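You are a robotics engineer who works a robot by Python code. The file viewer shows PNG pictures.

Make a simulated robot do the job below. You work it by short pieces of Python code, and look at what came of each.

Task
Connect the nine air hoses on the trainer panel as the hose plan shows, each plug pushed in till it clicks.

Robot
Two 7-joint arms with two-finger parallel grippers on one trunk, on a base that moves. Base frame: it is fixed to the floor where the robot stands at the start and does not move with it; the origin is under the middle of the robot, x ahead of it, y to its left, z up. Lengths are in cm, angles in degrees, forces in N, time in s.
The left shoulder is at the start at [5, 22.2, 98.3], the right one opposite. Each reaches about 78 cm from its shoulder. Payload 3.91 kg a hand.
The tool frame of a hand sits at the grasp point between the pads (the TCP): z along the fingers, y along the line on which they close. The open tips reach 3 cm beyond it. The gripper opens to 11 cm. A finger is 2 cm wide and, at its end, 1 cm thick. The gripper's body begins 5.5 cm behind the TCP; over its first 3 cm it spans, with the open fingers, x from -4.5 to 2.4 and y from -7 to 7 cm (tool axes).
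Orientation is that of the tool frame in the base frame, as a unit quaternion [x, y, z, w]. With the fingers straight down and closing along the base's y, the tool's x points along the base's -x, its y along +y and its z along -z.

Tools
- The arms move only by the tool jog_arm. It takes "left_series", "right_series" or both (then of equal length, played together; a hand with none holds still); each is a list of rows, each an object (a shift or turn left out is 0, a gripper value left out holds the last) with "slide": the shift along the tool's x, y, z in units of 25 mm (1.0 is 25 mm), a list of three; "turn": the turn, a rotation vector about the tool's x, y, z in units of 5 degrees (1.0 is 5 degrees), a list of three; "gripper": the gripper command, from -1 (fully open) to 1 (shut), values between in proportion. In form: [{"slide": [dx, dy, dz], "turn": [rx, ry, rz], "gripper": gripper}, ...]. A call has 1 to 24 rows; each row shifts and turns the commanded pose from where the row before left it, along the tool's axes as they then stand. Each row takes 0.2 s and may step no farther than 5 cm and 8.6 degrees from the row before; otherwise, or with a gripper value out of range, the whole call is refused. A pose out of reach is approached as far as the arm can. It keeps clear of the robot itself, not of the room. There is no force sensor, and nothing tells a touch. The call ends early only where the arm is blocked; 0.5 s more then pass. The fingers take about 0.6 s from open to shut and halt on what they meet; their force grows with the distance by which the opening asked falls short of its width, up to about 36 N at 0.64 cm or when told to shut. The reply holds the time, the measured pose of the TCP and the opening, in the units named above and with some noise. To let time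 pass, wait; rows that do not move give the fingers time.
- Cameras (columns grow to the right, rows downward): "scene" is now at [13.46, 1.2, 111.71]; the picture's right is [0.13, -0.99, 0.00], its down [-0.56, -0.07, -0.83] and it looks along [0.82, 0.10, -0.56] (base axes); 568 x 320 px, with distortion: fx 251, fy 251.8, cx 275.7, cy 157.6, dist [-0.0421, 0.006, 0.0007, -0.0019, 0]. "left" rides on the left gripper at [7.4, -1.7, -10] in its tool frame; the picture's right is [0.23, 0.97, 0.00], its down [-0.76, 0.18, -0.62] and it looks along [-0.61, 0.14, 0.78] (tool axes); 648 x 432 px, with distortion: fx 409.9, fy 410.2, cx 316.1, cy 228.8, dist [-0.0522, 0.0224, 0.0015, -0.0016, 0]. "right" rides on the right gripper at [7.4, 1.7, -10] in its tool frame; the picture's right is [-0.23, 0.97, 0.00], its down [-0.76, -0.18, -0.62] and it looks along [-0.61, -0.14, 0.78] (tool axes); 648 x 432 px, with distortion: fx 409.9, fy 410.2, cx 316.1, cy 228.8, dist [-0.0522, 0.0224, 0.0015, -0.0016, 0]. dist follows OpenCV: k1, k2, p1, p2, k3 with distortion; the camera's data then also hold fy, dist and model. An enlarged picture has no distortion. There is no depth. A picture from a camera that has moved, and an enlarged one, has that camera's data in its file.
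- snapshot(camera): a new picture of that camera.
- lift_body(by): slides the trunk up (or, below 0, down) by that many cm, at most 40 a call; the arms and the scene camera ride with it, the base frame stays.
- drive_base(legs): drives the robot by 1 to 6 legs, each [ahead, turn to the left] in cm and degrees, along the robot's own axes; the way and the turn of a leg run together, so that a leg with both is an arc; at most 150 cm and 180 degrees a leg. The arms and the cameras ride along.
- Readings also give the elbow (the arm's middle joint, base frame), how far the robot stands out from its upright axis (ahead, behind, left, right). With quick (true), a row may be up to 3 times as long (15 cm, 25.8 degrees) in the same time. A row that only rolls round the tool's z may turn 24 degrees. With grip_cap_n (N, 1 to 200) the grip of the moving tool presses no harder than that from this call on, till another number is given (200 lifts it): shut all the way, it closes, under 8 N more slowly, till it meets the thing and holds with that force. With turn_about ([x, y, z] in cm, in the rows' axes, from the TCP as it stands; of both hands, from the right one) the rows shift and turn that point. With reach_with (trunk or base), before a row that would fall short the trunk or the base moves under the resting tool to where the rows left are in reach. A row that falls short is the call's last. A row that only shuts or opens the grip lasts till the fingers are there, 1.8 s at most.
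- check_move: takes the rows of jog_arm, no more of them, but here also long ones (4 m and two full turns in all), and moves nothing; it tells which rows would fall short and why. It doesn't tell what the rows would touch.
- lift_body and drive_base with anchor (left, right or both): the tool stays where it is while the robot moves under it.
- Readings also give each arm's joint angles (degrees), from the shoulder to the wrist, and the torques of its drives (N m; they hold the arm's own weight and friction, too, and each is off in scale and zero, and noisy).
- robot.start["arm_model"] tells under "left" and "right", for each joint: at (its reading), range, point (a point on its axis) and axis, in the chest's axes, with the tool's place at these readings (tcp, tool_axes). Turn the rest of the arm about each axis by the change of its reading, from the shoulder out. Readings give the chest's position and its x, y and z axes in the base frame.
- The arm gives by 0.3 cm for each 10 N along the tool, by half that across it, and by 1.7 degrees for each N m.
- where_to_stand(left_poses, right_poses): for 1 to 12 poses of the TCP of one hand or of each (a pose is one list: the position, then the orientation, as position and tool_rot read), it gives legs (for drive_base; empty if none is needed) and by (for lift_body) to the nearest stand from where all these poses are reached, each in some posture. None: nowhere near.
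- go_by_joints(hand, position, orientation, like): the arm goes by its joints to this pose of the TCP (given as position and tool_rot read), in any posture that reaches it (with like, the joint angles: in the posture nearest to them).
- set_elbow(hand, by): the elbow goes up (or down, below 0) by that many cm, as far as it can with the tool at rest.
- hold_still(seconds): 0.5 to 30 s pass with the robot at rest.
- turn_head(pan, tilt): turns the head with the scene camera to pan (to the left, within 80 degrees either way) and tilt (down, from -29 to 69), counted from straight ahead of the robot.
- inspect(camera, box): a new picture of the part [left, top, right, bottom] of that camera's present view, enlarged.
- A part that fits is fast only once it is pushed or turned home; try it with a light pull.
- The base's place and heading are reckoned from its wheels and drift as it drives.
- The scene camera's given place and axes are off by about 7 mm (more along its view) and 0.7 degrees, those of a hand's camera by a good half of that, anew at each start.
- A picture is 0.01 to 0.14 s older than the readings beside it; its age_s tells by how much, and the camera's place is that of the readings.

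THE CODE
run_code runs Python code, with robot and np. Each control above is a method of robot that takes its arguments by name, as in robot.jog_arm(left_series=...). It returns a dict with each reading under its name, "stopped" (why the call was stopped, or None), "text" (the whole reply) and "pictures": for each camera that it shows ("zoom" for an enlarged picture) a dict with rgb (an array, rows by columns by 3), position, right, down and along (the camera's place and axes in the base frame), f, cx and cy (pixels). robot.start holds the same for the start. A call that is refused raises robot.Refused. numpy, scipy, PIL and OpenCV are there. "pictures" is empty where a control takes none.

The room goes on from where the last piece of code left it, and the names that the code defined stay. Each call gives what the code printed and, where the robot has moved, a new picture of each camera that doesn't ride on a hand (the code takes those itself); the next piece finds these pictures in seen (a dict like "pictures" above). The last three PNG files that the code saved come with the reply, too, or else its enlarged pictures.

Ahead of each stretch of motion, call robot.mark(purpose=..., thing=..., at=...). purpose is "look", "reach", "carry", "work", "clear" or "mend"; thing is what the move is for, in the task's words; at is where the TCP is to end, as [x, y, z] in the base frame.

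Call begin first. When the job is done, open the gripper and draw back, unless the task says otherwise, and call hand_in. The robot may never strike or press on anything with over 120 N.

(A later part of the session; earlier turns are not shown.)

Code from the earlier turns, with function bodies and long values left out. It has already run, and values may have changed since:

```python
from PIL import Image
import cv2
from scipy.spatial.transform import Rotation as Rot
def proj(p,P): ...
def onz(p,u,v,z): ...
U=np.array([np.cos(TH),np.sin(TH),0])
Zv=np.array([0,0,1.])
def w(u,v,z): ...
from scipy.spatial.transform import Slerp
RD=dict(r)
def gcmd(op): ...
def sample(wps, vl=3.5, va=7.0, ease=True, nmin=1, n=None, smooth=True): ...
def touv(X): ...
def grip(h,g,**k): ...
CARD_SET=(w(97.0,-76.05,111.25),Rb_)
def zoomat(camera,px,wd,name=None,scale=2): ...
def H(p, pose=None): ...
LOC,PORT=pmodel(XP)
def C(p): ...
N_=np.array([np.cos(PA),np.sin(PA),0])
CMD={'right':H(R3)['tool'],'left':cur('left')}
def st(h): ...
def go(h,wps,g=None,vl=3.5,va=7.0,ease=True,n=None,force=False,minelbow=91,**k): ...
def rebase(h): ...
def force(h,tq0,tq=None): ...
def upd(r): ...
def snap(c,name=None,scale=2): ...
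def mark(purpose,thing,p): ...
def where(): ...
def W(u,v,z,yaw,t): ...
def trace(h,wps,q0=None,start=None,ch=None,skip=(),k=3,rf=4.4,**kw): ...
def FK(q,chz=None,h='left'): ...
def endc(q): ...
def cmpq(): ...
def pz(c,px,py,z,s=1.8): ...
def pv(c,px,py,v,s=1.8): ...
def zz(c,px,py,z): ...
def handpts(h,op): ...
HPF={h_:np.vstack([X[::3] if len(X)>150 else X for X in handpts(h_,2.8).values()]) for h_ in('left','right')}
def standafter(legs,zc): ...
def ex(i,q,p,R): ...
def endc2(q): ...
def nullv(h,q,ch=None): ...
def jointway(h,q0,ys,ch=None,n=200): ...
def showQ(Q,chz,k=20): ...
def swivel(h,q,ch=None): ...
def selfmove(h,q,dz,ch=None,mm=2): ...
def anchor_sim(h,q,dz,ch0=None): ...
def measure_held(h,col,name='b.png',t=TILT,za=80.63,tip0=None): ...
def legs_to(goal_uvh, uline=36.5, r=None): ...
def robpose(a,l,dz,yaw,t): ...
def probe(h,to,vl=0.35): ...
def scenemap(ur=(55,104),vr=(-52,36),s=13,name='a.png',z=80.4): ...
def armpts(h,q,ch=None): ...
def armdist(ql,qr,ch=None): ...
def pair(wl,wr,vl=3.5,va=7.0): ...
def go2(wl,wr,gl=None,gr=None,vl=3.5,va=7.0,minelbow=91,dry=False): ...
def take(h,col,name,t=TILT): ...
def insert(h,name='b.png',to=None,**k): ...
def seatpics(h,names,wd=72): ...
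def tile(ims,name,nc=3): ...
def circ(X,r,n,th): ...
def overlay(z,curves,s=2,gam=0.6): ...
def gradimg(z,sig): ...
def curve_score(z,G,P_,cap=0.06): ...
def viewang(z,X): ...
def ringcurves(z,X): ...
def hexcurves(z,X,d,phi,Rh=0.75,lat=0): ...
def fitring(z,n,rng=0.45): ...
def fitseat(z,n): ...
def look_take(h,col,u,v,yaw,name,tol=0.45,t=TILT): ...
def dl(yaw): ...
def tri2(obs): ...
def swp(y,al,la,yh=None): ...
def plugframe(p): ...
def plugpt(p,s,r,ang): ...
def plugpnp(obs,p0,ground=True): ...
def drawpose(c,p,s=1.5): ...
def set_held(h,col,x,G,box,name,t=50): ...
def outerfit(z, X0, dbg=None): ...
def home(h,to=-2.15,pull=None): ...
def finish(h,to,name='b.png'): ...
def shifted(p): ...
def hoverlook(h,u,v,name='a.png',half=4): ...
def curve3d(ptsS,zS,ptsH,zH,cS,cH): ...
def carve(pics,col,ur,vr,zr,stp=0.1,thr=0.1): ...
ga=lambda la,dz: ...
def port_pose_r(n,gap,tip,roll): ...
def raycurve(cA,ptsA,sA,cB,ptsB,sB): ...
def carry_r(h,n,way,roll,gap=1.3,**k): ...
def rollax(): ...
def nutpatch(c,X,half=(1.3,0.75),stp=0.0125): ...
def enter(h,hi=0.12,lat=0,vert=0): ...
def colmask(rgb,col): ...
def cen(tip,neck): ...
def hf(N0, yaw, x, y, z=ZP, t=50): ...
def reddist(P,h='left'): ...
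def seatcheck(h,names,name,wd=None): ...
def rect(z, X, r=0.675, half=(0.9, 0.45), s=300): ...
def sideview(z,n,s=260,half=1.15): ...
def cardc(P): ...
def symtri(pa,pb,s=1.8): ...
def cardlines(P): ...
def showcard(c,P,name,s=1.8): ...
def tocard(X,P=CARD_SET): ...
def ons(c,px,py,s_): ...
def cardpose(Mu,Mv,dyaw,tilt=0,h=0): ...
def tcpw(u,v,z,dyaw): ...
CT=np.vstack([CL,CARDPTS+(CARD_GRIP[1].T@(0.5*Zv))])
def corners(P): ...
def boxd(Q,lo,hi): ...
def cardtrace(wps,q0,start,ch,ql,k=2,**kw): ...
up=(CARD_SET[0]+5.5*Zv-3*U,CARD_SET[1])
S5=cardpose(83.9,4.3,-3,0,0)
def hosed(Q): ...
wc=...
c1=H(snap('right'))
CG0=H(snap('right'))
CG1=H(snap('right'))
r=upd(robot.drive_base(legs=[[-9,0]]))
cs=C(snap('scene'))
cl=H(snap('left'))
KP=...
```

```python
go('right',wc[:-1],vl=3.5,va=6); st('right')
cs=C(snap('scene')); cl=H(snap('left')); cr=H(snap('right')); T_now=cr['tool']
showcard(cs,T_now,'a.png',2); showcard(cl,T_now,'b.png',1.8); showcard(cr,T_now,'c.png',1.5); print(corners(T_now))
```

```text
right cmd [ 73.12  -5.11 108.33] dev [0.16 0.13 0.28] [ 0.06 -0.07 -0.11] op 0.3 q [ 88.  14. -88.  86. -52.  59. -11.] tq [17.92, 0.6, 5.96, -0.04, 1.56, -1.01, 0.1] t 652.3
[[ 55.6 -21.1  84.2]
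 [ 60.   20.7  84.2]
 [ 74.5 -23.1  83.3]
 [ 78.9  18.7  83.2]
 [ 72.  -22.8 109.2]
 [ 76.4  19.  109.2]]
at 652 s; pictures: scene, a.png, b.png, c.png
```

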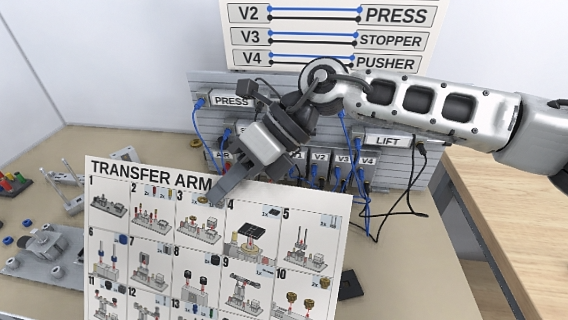

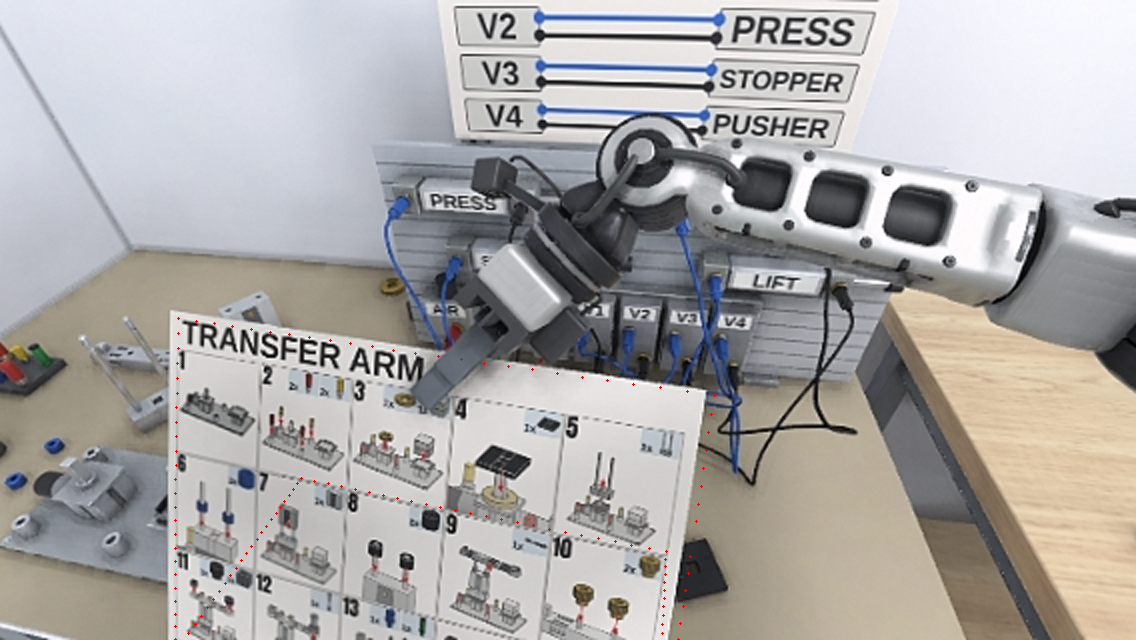

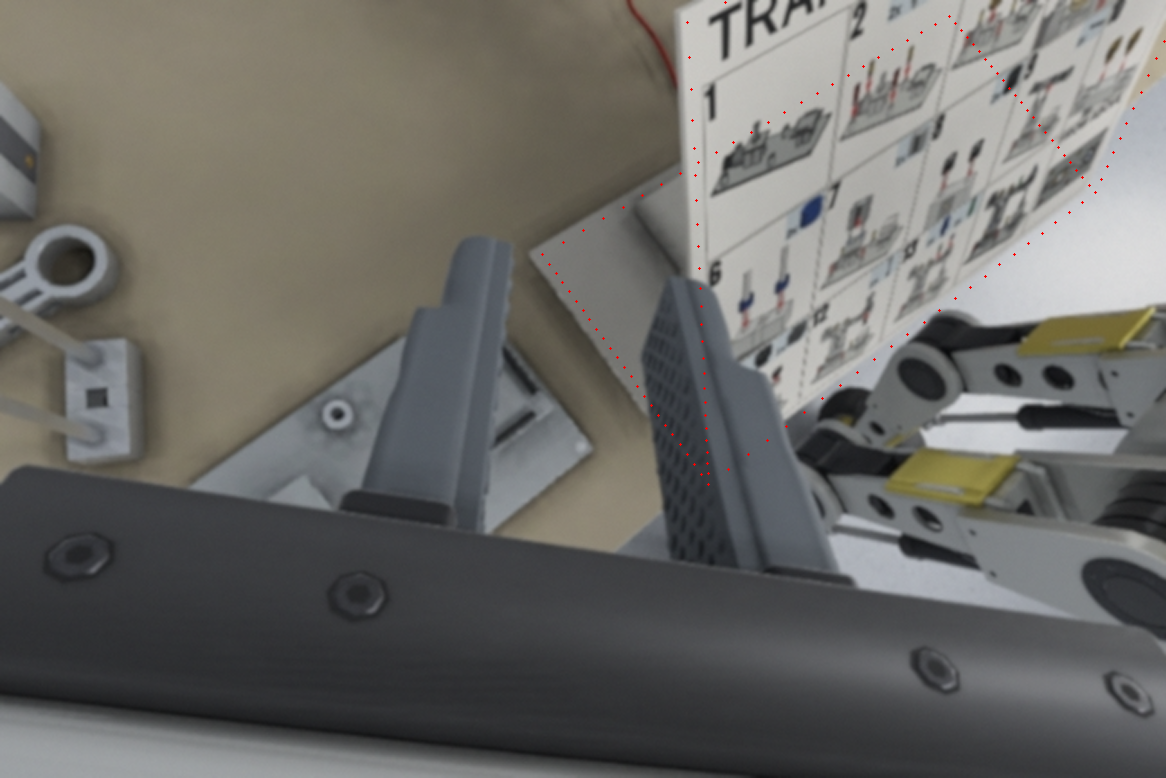

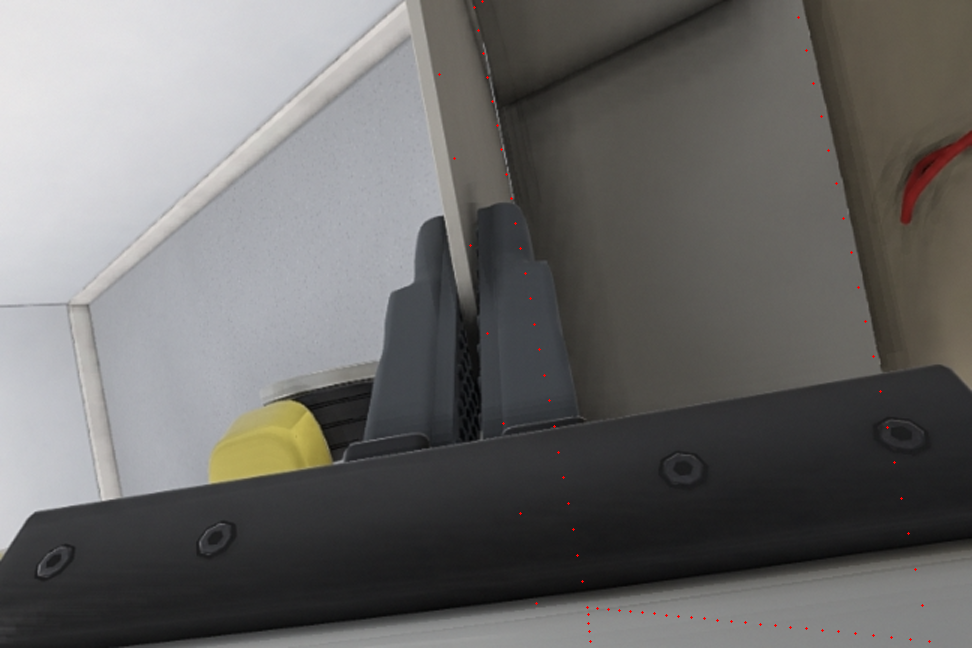

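```python
S0=cardpose(68.6,-0.1,12,3,0.1); S1=cardpose(75,-0.1,8,3,0.08)
go('right',[cardpose(67.6,-0.4,12.5,3,1.0),S0,S1],vl=1.8,va=3); st('right')
cs=C(snap('scene')); cl=H(snap('left')); cr=H(snap('right')); T_now=cr['tool']
showcard(cs,T_now,'a.png',2); showcard(cl,T_now,'b.png',1.8); showcard(cr,T_now,'c.png',1.5); print(corners(T_now))
```

```text
right cmd [ 80.78  -4.23 105.41] dev [ 0.24 -0.02  0.12] [ 0.03  0.04 -0.04] op 0.3 q [ 84.   6. -86.  64. -52.  64. -21.] tq [19.75, 0.26, 5.32, 0.29, 1.64, -0.73, 0.05] t 654.1
[[ 62.1 -18.8  81.2]
 [ 70.1  22.4  81.2]
 [ 80.7 -22.5  80.2]
 [ 88.7  18.8  80.2]
 [ 78.3 -22.  106.2]
 [ 86.3  19.3 106.1]]
at 654 s; pictures: scene, a.png, b.png, c.png
```

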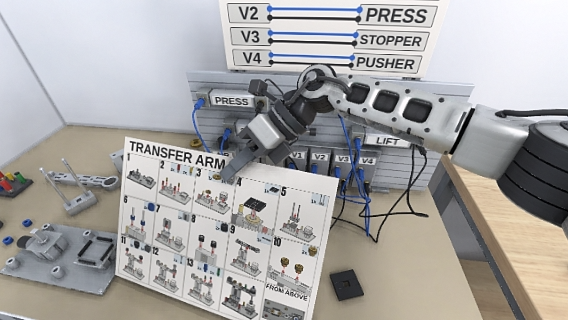

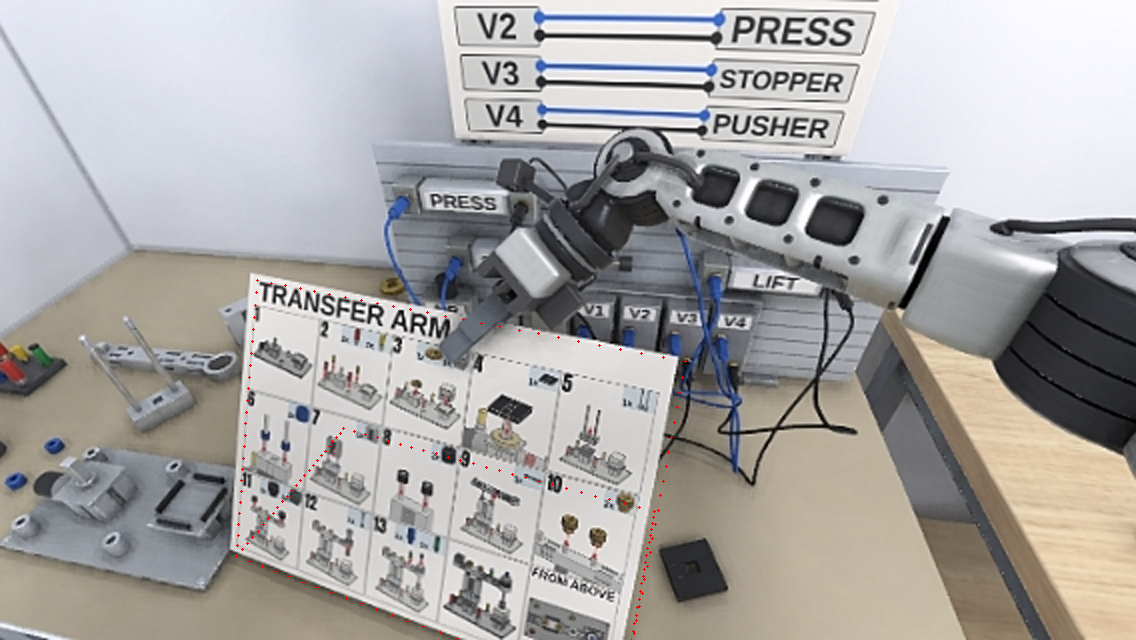

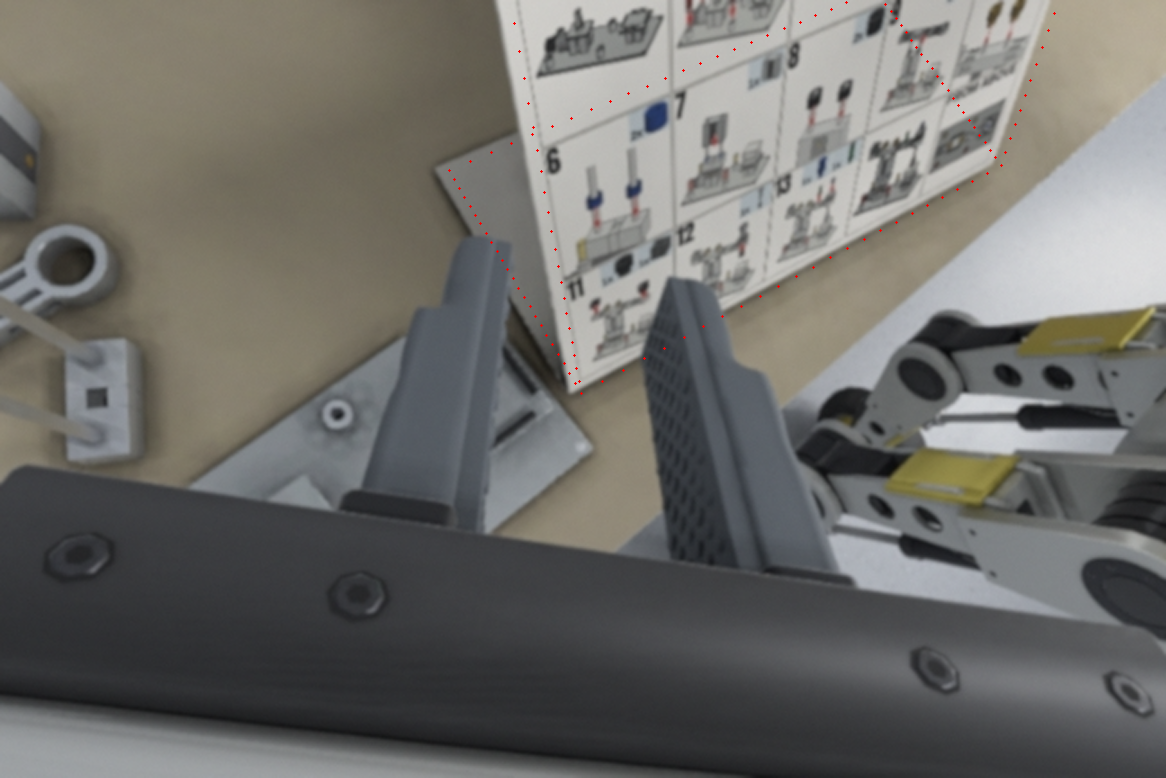

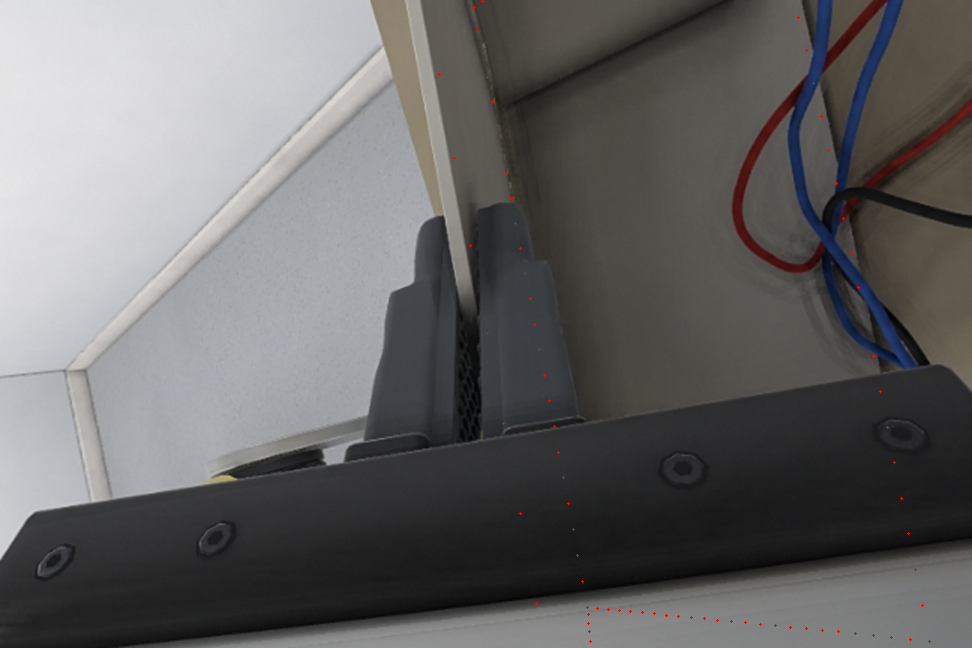

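```python
print('B',tri2([(cs,(230,549),2),(cl,(571,392),1.8)]),corners(T_now)[1])
print('E',pz(cl,434,169,80.4),corners(T_now)[3],'A',pz(cl,995,166,81.2),corners(T_now)[0])
# original place, from the start picture
p0s=robot.start['pictures']['scene']
z=zoomat('left',(310,205),120,'a.png',1.5); zs=zoomat('scene',(112,262),90,'b.png',1.5)
for S_ in (cardpose(79.5,-0.6,1,3,0.1),cardpose(82,-0.2,-3,2.8,0.1),cardpose(83.9,3.8,-3,0,0)): print(corners(S_).tolist())
```

```text
B (array([70.48, 23.08, 81.81]), 0.02) [70.1 22.4 81.2]
E [89.3 19.6 80.4] [88.7 18.8 80.2] A [ 62.3 -18.3  81.2] [ 62.1 -18.8  81.2]
[[64.1, -17.5, 81.1], [77.1, 22.5, 81.1], [82.1, -23.4, 80.1], [95.1, 16.6, 80.1], [79.8, -22.6, 106.0], [92.8, 17.3, 106.0]]
[[65.4, -15.9, 81.0], [81.2, 23.0, 81.0], [83.0, -23.1, 80.1], [98.8, 15.8, 80.1], [80.7, -22.1, 106.0], [96.5, 16.8, 106.0]]
[[67.3, -11.9, 80.0], [83.1, 27.0, 80.0], [84.9, -19.1, 80.0], [100.7, 19.8, 80.0], [81.4, -17.7, 105.8], [97.2, 21.3, 105.8]]
at 654 s; pictures: a.png, b.png
```

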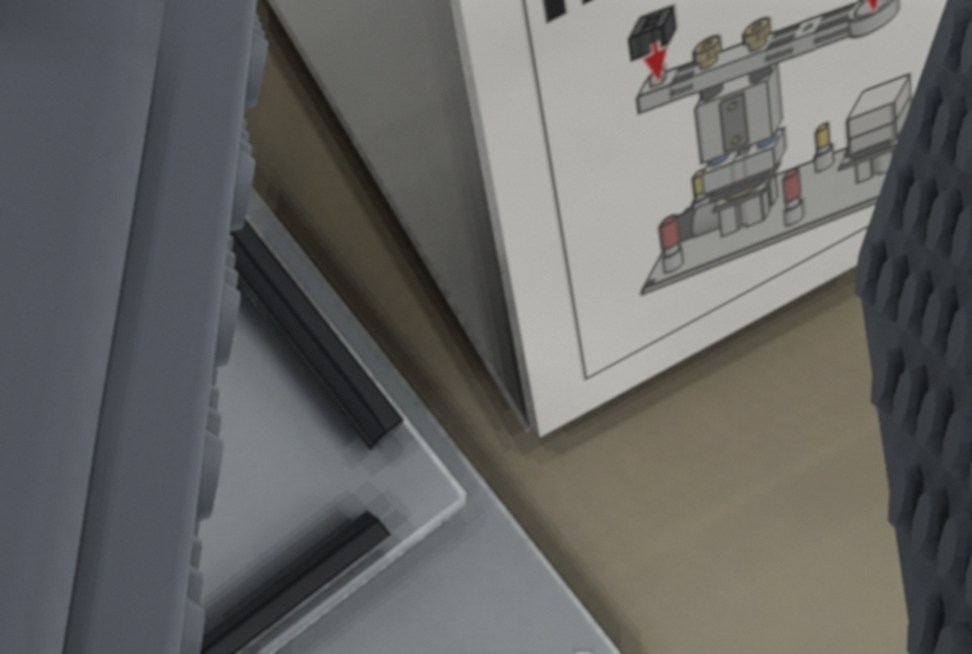

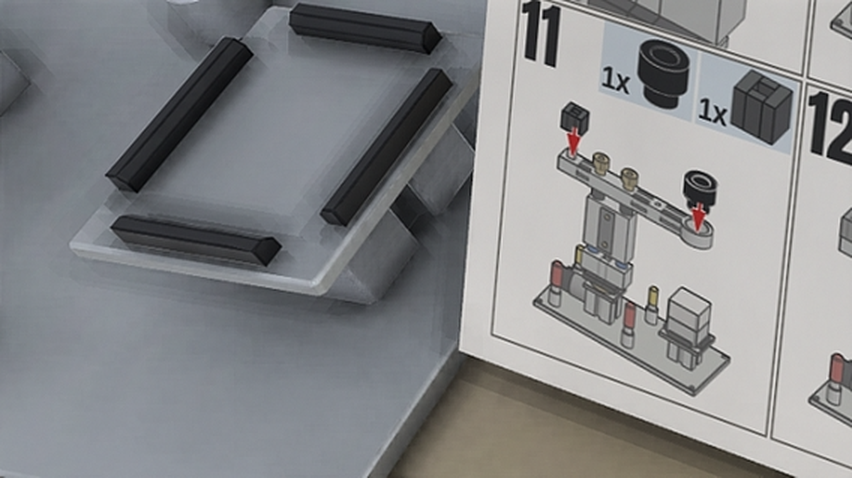

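```python
try:
    c0_=C(dict(p0s))
    print('start: B',pz(c0_,303,236,80.3,2),'A',pz(c0_,583,260,80.3,2),'plate',pz(c0_,334,246,80.8,2),pz(c0_,300,297,80.8,2),'sq',pz(c0_,690,239,80.8,2))
except Exception as e: print('x',e)
S2=cardpose(79.5,-0.5,1,3,0.08); S3=cardpose(81.9,-0.1,-3,2.6,0.08)
go('right',[S2,S3],vl=1.8,va=3); st('right')
cs=C(snap('scene')); cl=H(snap('left')); cr=H(snap('right')); T_now=cr['tool']
showcard(cs,T_now,'a.png',2); showcard(cl,T_now,'b.png',1.8); showcard(cr,T_now,'c.png',1.5); print(corners(T_now))
```

```text
start: B [85.2 29.  80.3] A [ 72.  -10.9  80.3] plate [80.  23.  80.8] [66.7 23.6 80.8] sq [ 75.1 -26.4  80.8]
right cmd [ 86.62  -5.19 105.39] dev [ 0.09 -0.01  0.3 ] [ 0.13  0.17 -0.3 ] op 0.3 q [ 84.   4. -86.  55. -53.  61. -19.] tq [20.75, 0.59, 5.31, 0.72, 1.68, -1.05, -0.03] t 655.8
[[ 65.6 -15.9  81.1]
 [ 81.2  23.1  81.3]
 [ 83.2 -22.9  80.2]
 [ 98.8  16.1  80.5]
 [ 80.7 -22.1 106.1]
 [ 96.3  16.9 106.4]]
at 656 s; pictures: scene, a.png, b.png, c.png
```

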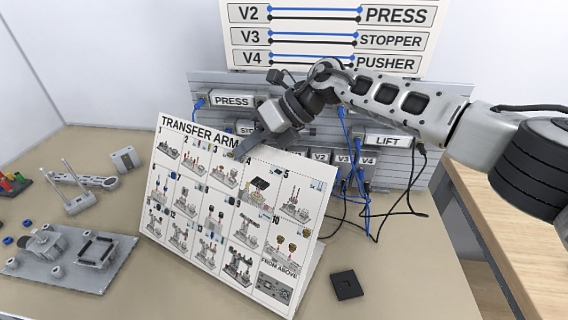

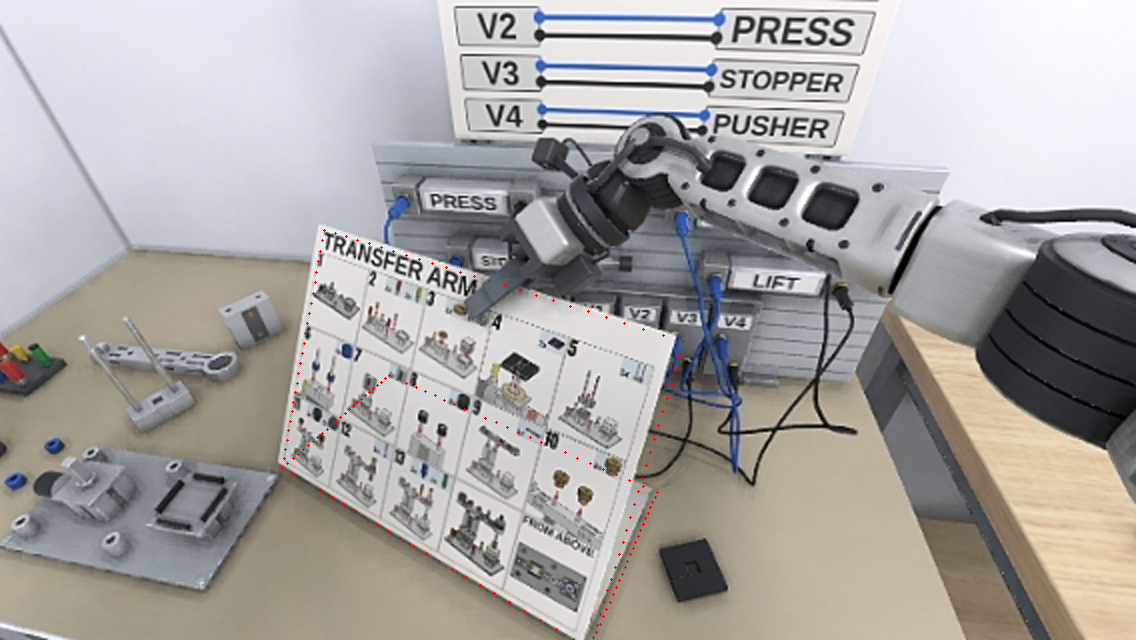

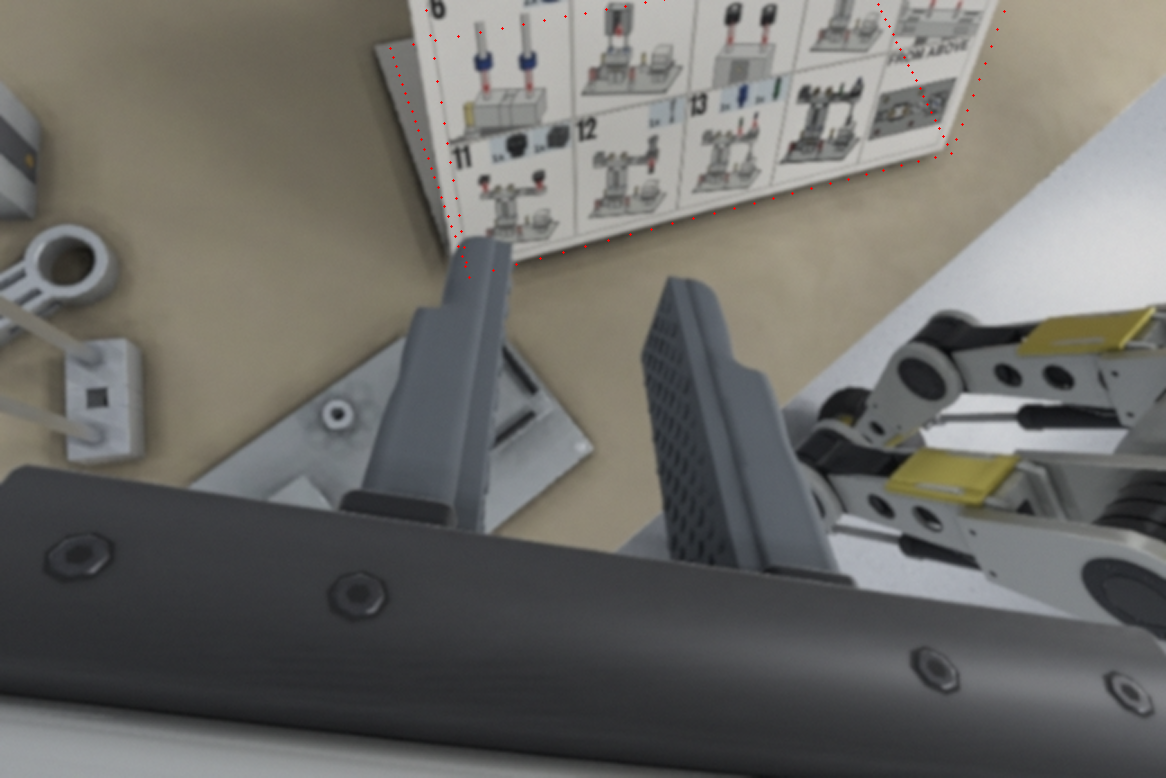

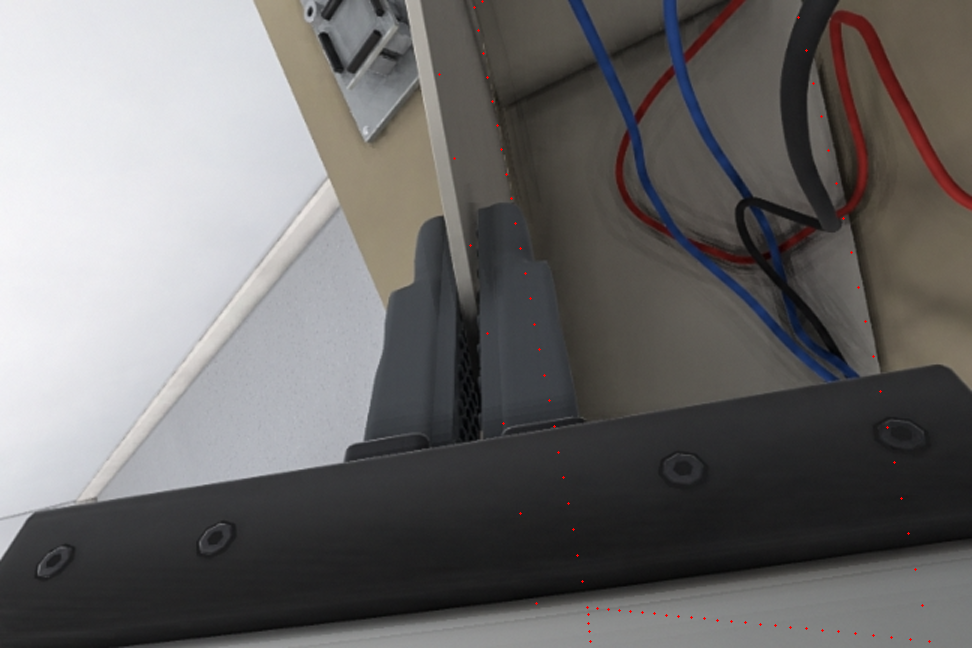

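```python
def byw(c,px,py,wd,s=1.5):
    d=onz(c,px/s,py/s,70)-c['position']; d/=(d@c['along']); return c['position']+d*0.5*c['f']/(wd/s)
KH=np.array([byw(cr,820,5,33),byw(cr,800,80,29),byw(cr,798,140,25),byw(cr,822,215,20)]+[PORT['press_k']-a*N_ for a in (3.5,4.5)])
print(touv(KH).round(1))
S5=cardpose(84.5,4.4,-2,0,-0.1); S4=cardpose(84.5,4.4,-2,0.3,0.05); S35=cardpose(83.0,2.0,-2.6,1.4,0.08)
for P_ in (CMD['right'],S35,S4):
    X=(KH-P_[0])@P_[1]; lo=np.array([-4.5,-5.8,-12]); hi=np.array([2.5,5.8,-5.5]); d=np.maximum(lo-X,X-hi)
    print((np.linalg.norm(np.maximum(d,0),axis=1)+np.minimum(d.max(1),0)).round(1), X.round(1).tolist())
print(corners(S35).tolist(),corners(S5).tolist())
```

```text
[[ 94.6  -4.5 104.4]
 [ 93.7  -4.8 103.3]
 [ 93.   -5.1 101.5]
 [ 92.1  -6.   97.7]
 [ 97.3  -5.2 107.3]
 [ 96.3  -5.1 107.3]]
[6.  6.3 7.3 9.5 6.  5.4] [[4.7, 6.5, 0.0], [3.4, 6.6, 0.7], [1.8, 7.1, 1.7], [-1.2, 8.7, 3.6], [7.6, 7.3, -2.7], [7.0, 6.5, -2.5]]
[4.  4.6 5.8 8.  3.9 3.1] [[2.9, 6.8, -1.6], [1.6, 6.8, -1.0], [-0.0, 7.3, 0.1], [-3.1, 8.8, 2.0], [5.7, 7.6, -4.3], [5.1, 6.8, -4.1]]
[2.3 2.9 4.  6.4 2.  1.1] [[0.6, 6.7, -3.4], [-0.7, 6.7, -2.8], [-2.3, 7.1, -1.7], [-5.4, 8.6, 0.2], [3.4, 7.6, -6.1], [2.8, 6.8, -6.0]]
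[[66.5, -13.9, 80.5], [82.0, 25.2, 80.5], [84.2, -20.9, 80.1], [99.7, 18.2, 80.1], [81.2, -19.7, 105.9], [96.7, 19.3, 105.9]] [[68.2, -11.6, 79.9], [83.3, 27.6, 79.9], [85.9, -18.5, 79.9], [101.0, 20.7, 79.9], [82.4, -17.1, 105.6], [97.5, 22.1, 105.6]]
at 656 s; pictures: none, as the robot has not moved
```

```python
mark('carry','TRANSFER ARM card back to its place',S5[0]); tq_=RD['right_joint torques']
go('right',[S35,S4,S5],vl=1.3,va=2); st('right'); print(force('right',tq_))
cs=C(snap('scene')); cl=H(snap('left')); cr=H(snap('right')); T_now=cr['tool']
showcard(cs,T_now,'a.png',2); showcard(cl,T_now,'b.png',1.8); showcard(cr,T_now,'c.png',1.5); print(corners(T_now))
```

```text
right cmd [ 88.24  -0.19 105.04] dev [0.06 0.03 0.26] [-0.14  0.11  0.05] op 0.3 q [ 85. -10. -85.  34. -53.  65. -25.] tq [20.63, -0.04, 3.0, 0.68, 1.3, -0.82, 0.04] t 657.5
[-0.18  0.36 -3.43]
[[ 68.3 -11.6  80.1]
 [ 83.5  27.5  80.1]
 [ 86.1 -18.5  80.2]
 [101.2  20.7  80.2]
 [ 82.4 -17.1 105.9]
 [ 97.6  22.1 105.9]]
at 658 s; pictures: scene, a.png, b.png, c.png
```

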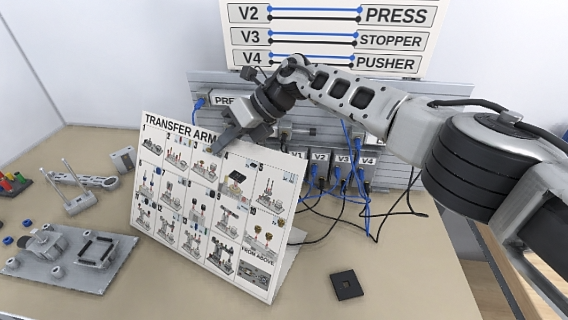

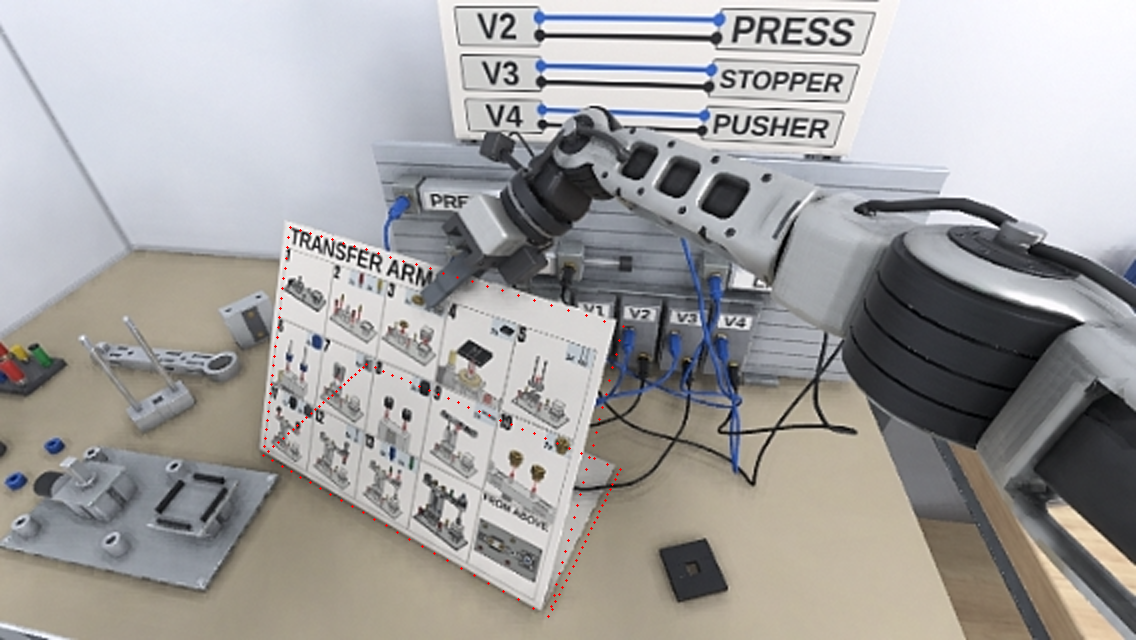

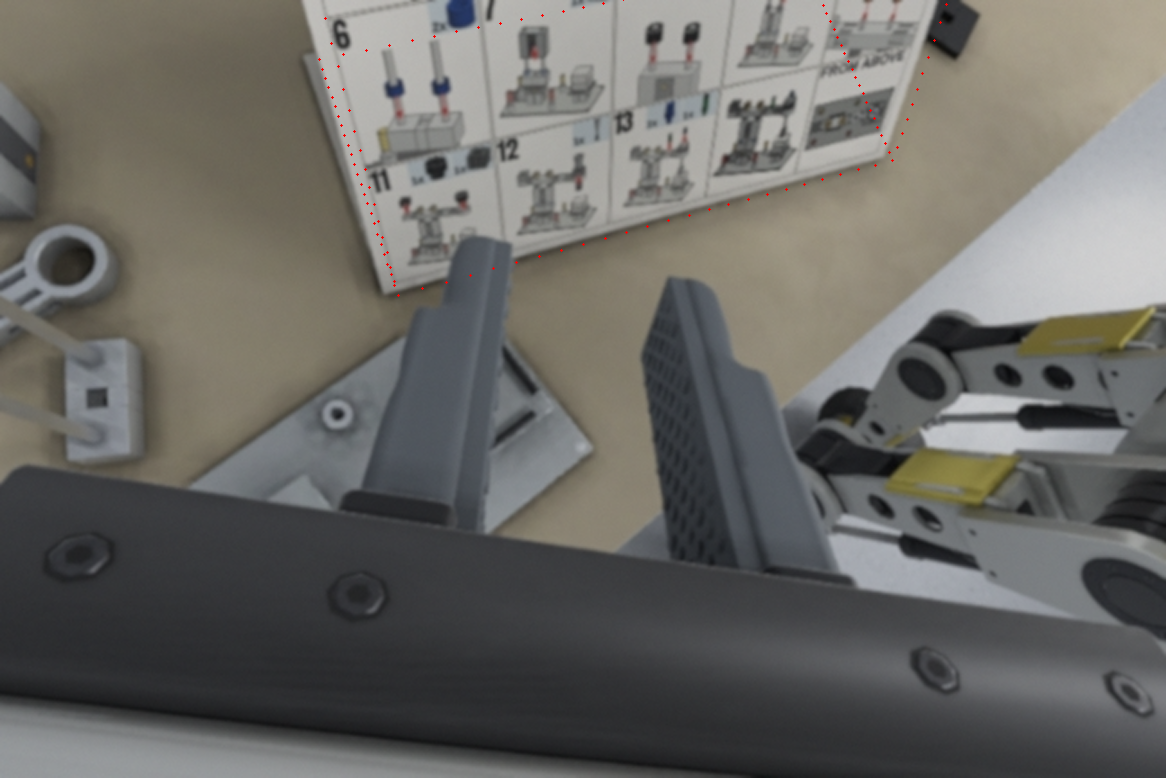

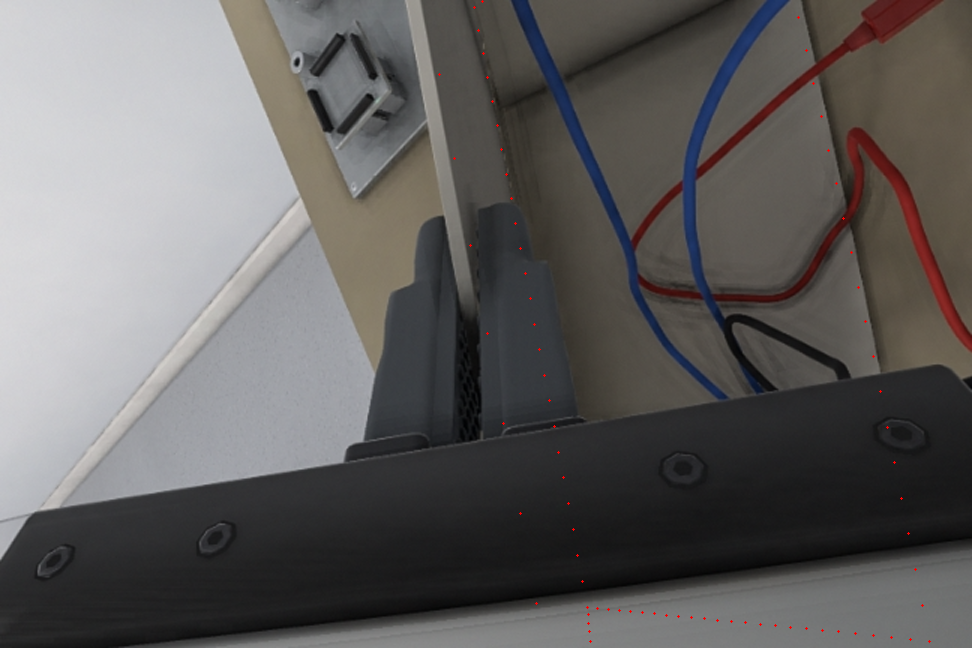

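```python
p_,R_=CMD['right']; r1=(p_-6.5*R_[:,2]+0.5*Zv-0.5*U,R_); fin=W(84,-19,121,12,50)
r2=(w(86.5,-11,116),Slerp([0,1],Rot.from_matrix([R_,fin[1]]))(0.3).as_matrix())
trace('right',[r1,r2,fin],k=2)
ps=sample([CMD['right'],r1,r2,fin]); CW=CT@R_.T+p_
print([round(float(np.linalg.norm((HPF['right']@R.T+p)[:,None]-CW[None],axis=2).min()),1) for p,R in ps])
```

```text
1 [ 89.  -4. 109.] [ 88.  -2. -85.  44. -53.  67. -22.] e 0.0 m 21 E [ 69. -37. 120.] 5.0 ('hand', 'press')
3 [ 87.  -9. 114.] [ 97.  13. -89.  69. -59.  56.  -2.] e 0.0 m 36 E [ 68. -44. 124.] 8.2 ('hand', 'plan')
5 [ 86. -12. 117.] [108.  22. -96.  86. -69.  48.  20.] e 0.0 m 44 E [ 66. -49. 129.] 11.6 ('hand', 'plan')
7 [ 85. -15. 119.] [ 119.   25. -104.   97.  -82.   45.   43.] e 0.0 m 42 E [ 64. -50. 134.] 14.0 ('hand', 'press')
9 [ 84. -17. 120.] [ 128.   25. -110.  105.  -95.   49.   65.] e 0.0 m 36 E [ 61. -50. 137.] 15.7 ('hand', 'pusher')
11 [ 84. -19. 121.] [ 133.   22. -113.  109. -104.   56.   81.] e 0.0 m 33 E [ 60. -49. 140.] 16.3 ('hand', 'pusher')
12 [ 84. -19. 121.] [ 134.   21. -114.  110. -105.   58.   84.] e 0.0 m 33 E [ 60. -48. 140.] 16.3 ('hand', 'pusher')
worst (np.float64(4.6), ('hand', 'press'), 0) maxerr 0.01 n 13
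[1.2, 0.9, 2.4, 4.7, 6.6, 7.9, 9.1, 10.2, 11.0, 11.7, 12.2, 12.5, 12.5]
at 658 s; pictures: none, as the robot has not moved
```

```python
fin=W(84,-17,120,25,50); r2=(w(86.5,-10,115.5),Slerp([0,1],Rot.from_matrix([R_,fin[1]]))(0.3).as_matrix())
mark('clear','TRANSFER ARM card',fin[0])
grip('right',gcmd(2.6))
go('right',[r1,r2,fin],vl=3.0); st('right')
cs=C(snap('scene')); cl=H(snap('left')); cr=H(snap('right','c.png',1.8))
showcard(cs,S5,'a.png',2); showcard(cl,S5,'b.png',1.8)
```

```text
right cmd [ 84. -17. 120.] dev [-0.01  0.05  0.16] [0.18 0.17 0.3 ] op 2.55 q [ 131.   23. -113.  109. -104.   48.   73.] tq [14.53, 0.86, 3.94, -4.6, -0.42, -0.16, 0.06] t 661.1
at 661 s; pictures: scene, c.png, a.png, b.png
```

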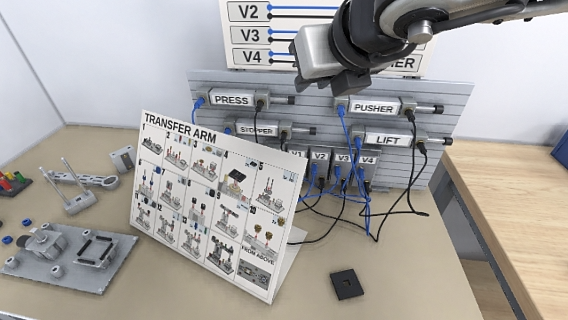

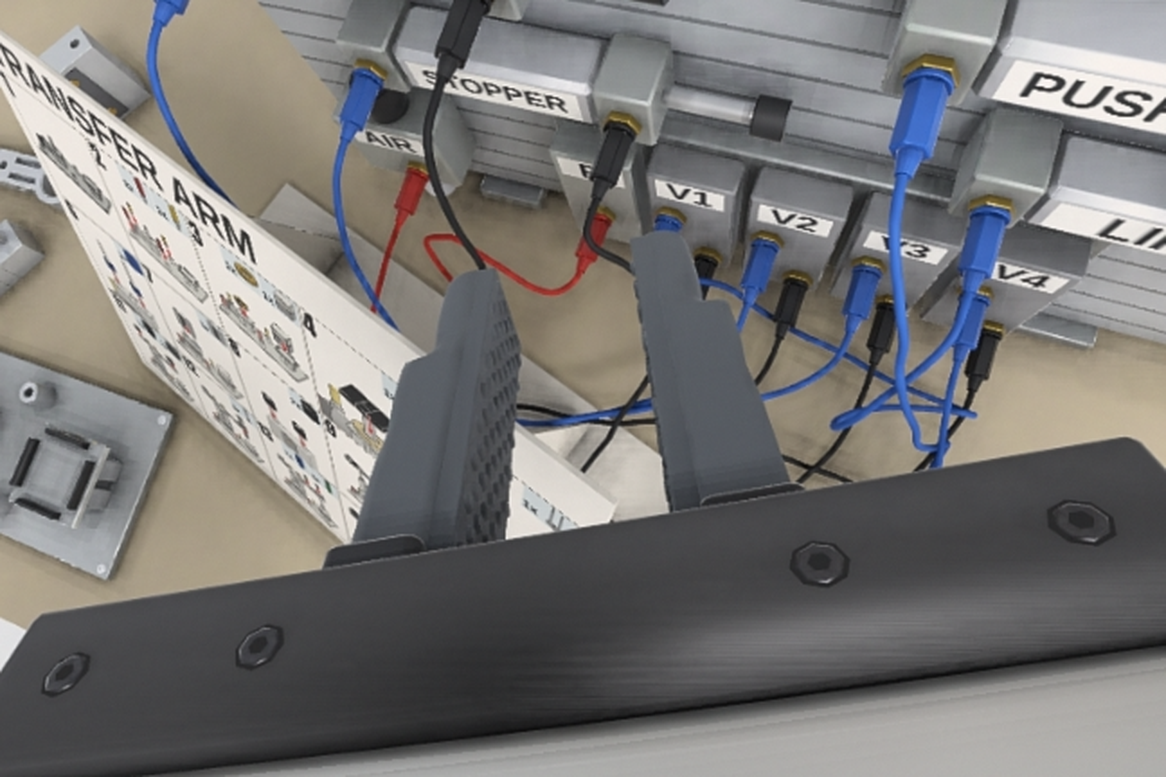

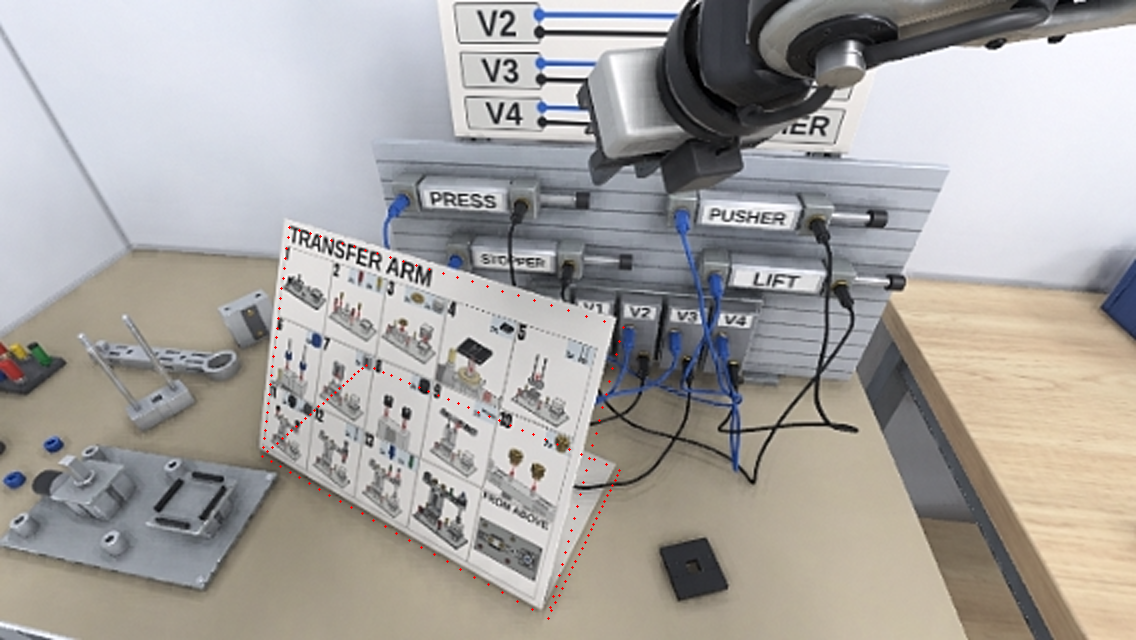

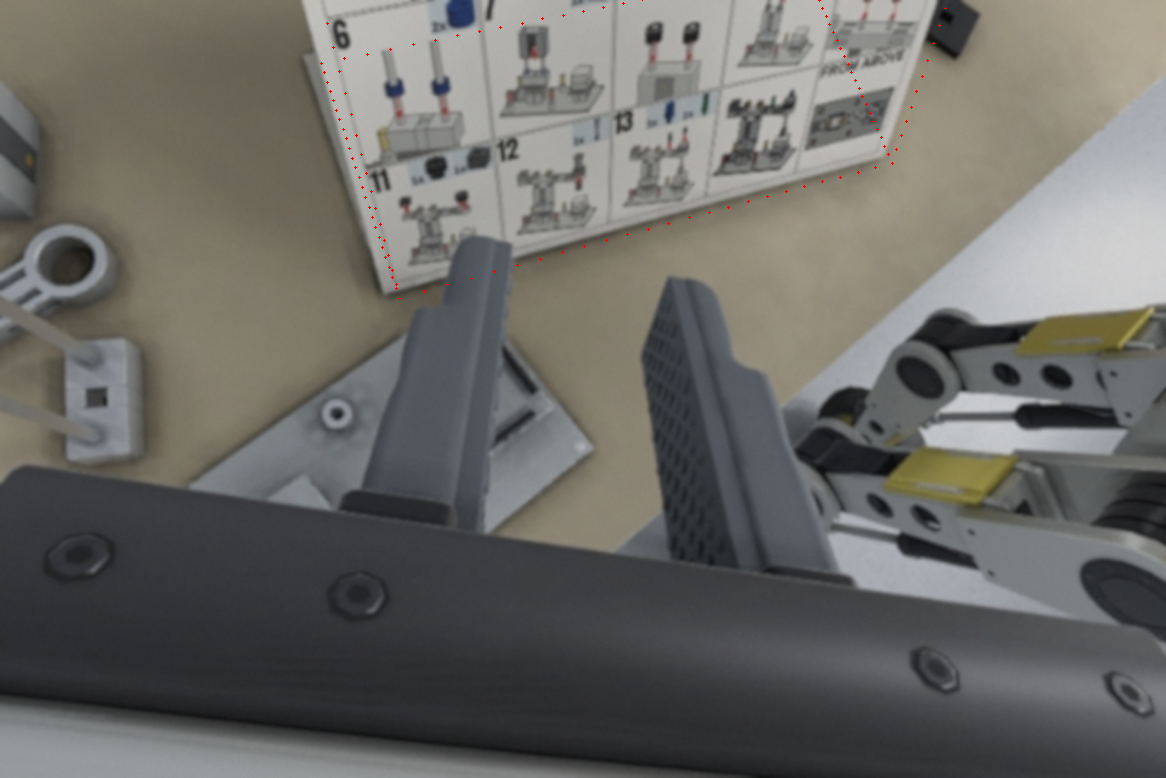

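```python
seatcheck('right',['air','p','stop_b','stop_k','v1b','v1k','v2b','v2k','v3b'],'a.png')
seatcheck('right',['v3k','v4b','v4k','pusher_b','lift_b'],'b.png')
ims=[]
for n in ['press_b','press_k','pusher_k','lift_k','v1b','v1k']:
    z=zoomat('scene',proj(cs,PORT[n]-1.2*N_),30); im=np.ascontiguousarray(cv2.resize((255*(z['rgb']/255.)**0.6).astype(np.uint8),(432,243))); cv2.putText(im,n,(5,20),0,0.7,(255,0,255),2); ims.append(im)
Image.fromarray(np.vstack([np.hstack(ims[:3]),np.hstack(ims[3:])])).save('c.png')
print('B now',tri2([(cs,(260,450),2),(cl,(386,293),1.8)]),'A now',tri2([(cs,(539,606),2),(cl,(884,157),1.8)]),'start B (85.5,29.5) A (72.3,-10.4)')
print('square now',pz(cs,693,568,80.5,2),'start',pz(c0_,690,239,80.5,2))
```

```text
air gap 0.068 phi 0 sc 0.90 dist 54
p gap 0.146 phi 21 sc 0.76 dist 50
stop_b gap 0.092 phi 32 sc 0.92 dist 45
stop_k gap 0.068 phi 30 sc 0.99 dist 39
v1b gap 0.092 phi 27 sc 0.88 dist 47
v1k gap 0.134 phi 27 sc 0.81 dist 50
v2b gap 0.086 phi 32 sc 0.90 dist 46
v2k gap 0.140 phi 29 sc 0.78 dist 50
v3b gap 0.080 phi 33 sc 0.90 dist 46
v3k gap 0.020 phi 9 sc 0.57 dist 51
v4b gap 0.062 phi 27 sc 0.56 dist 47
v4k gap 0.020 phi 21 sc 0.70 dist 52
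pusher_b gap 0.068 phi 29 sc 0.97 dist 31
lift_b gap 0.092 phi 27 sc 0.96 dist 39
B now (array([83.98, 28.12, 80.22]), 0.05) A now (array([ 68.93, -10.71,  80.59]), 0.03) start B (85.5,29.5) A (72.3,-10.4)
square now [ 74.1 -26.2  80.5] start [ 75.7 -26.6  80.5]
at 661 s; pictures: a.png, b.png, c.png
```

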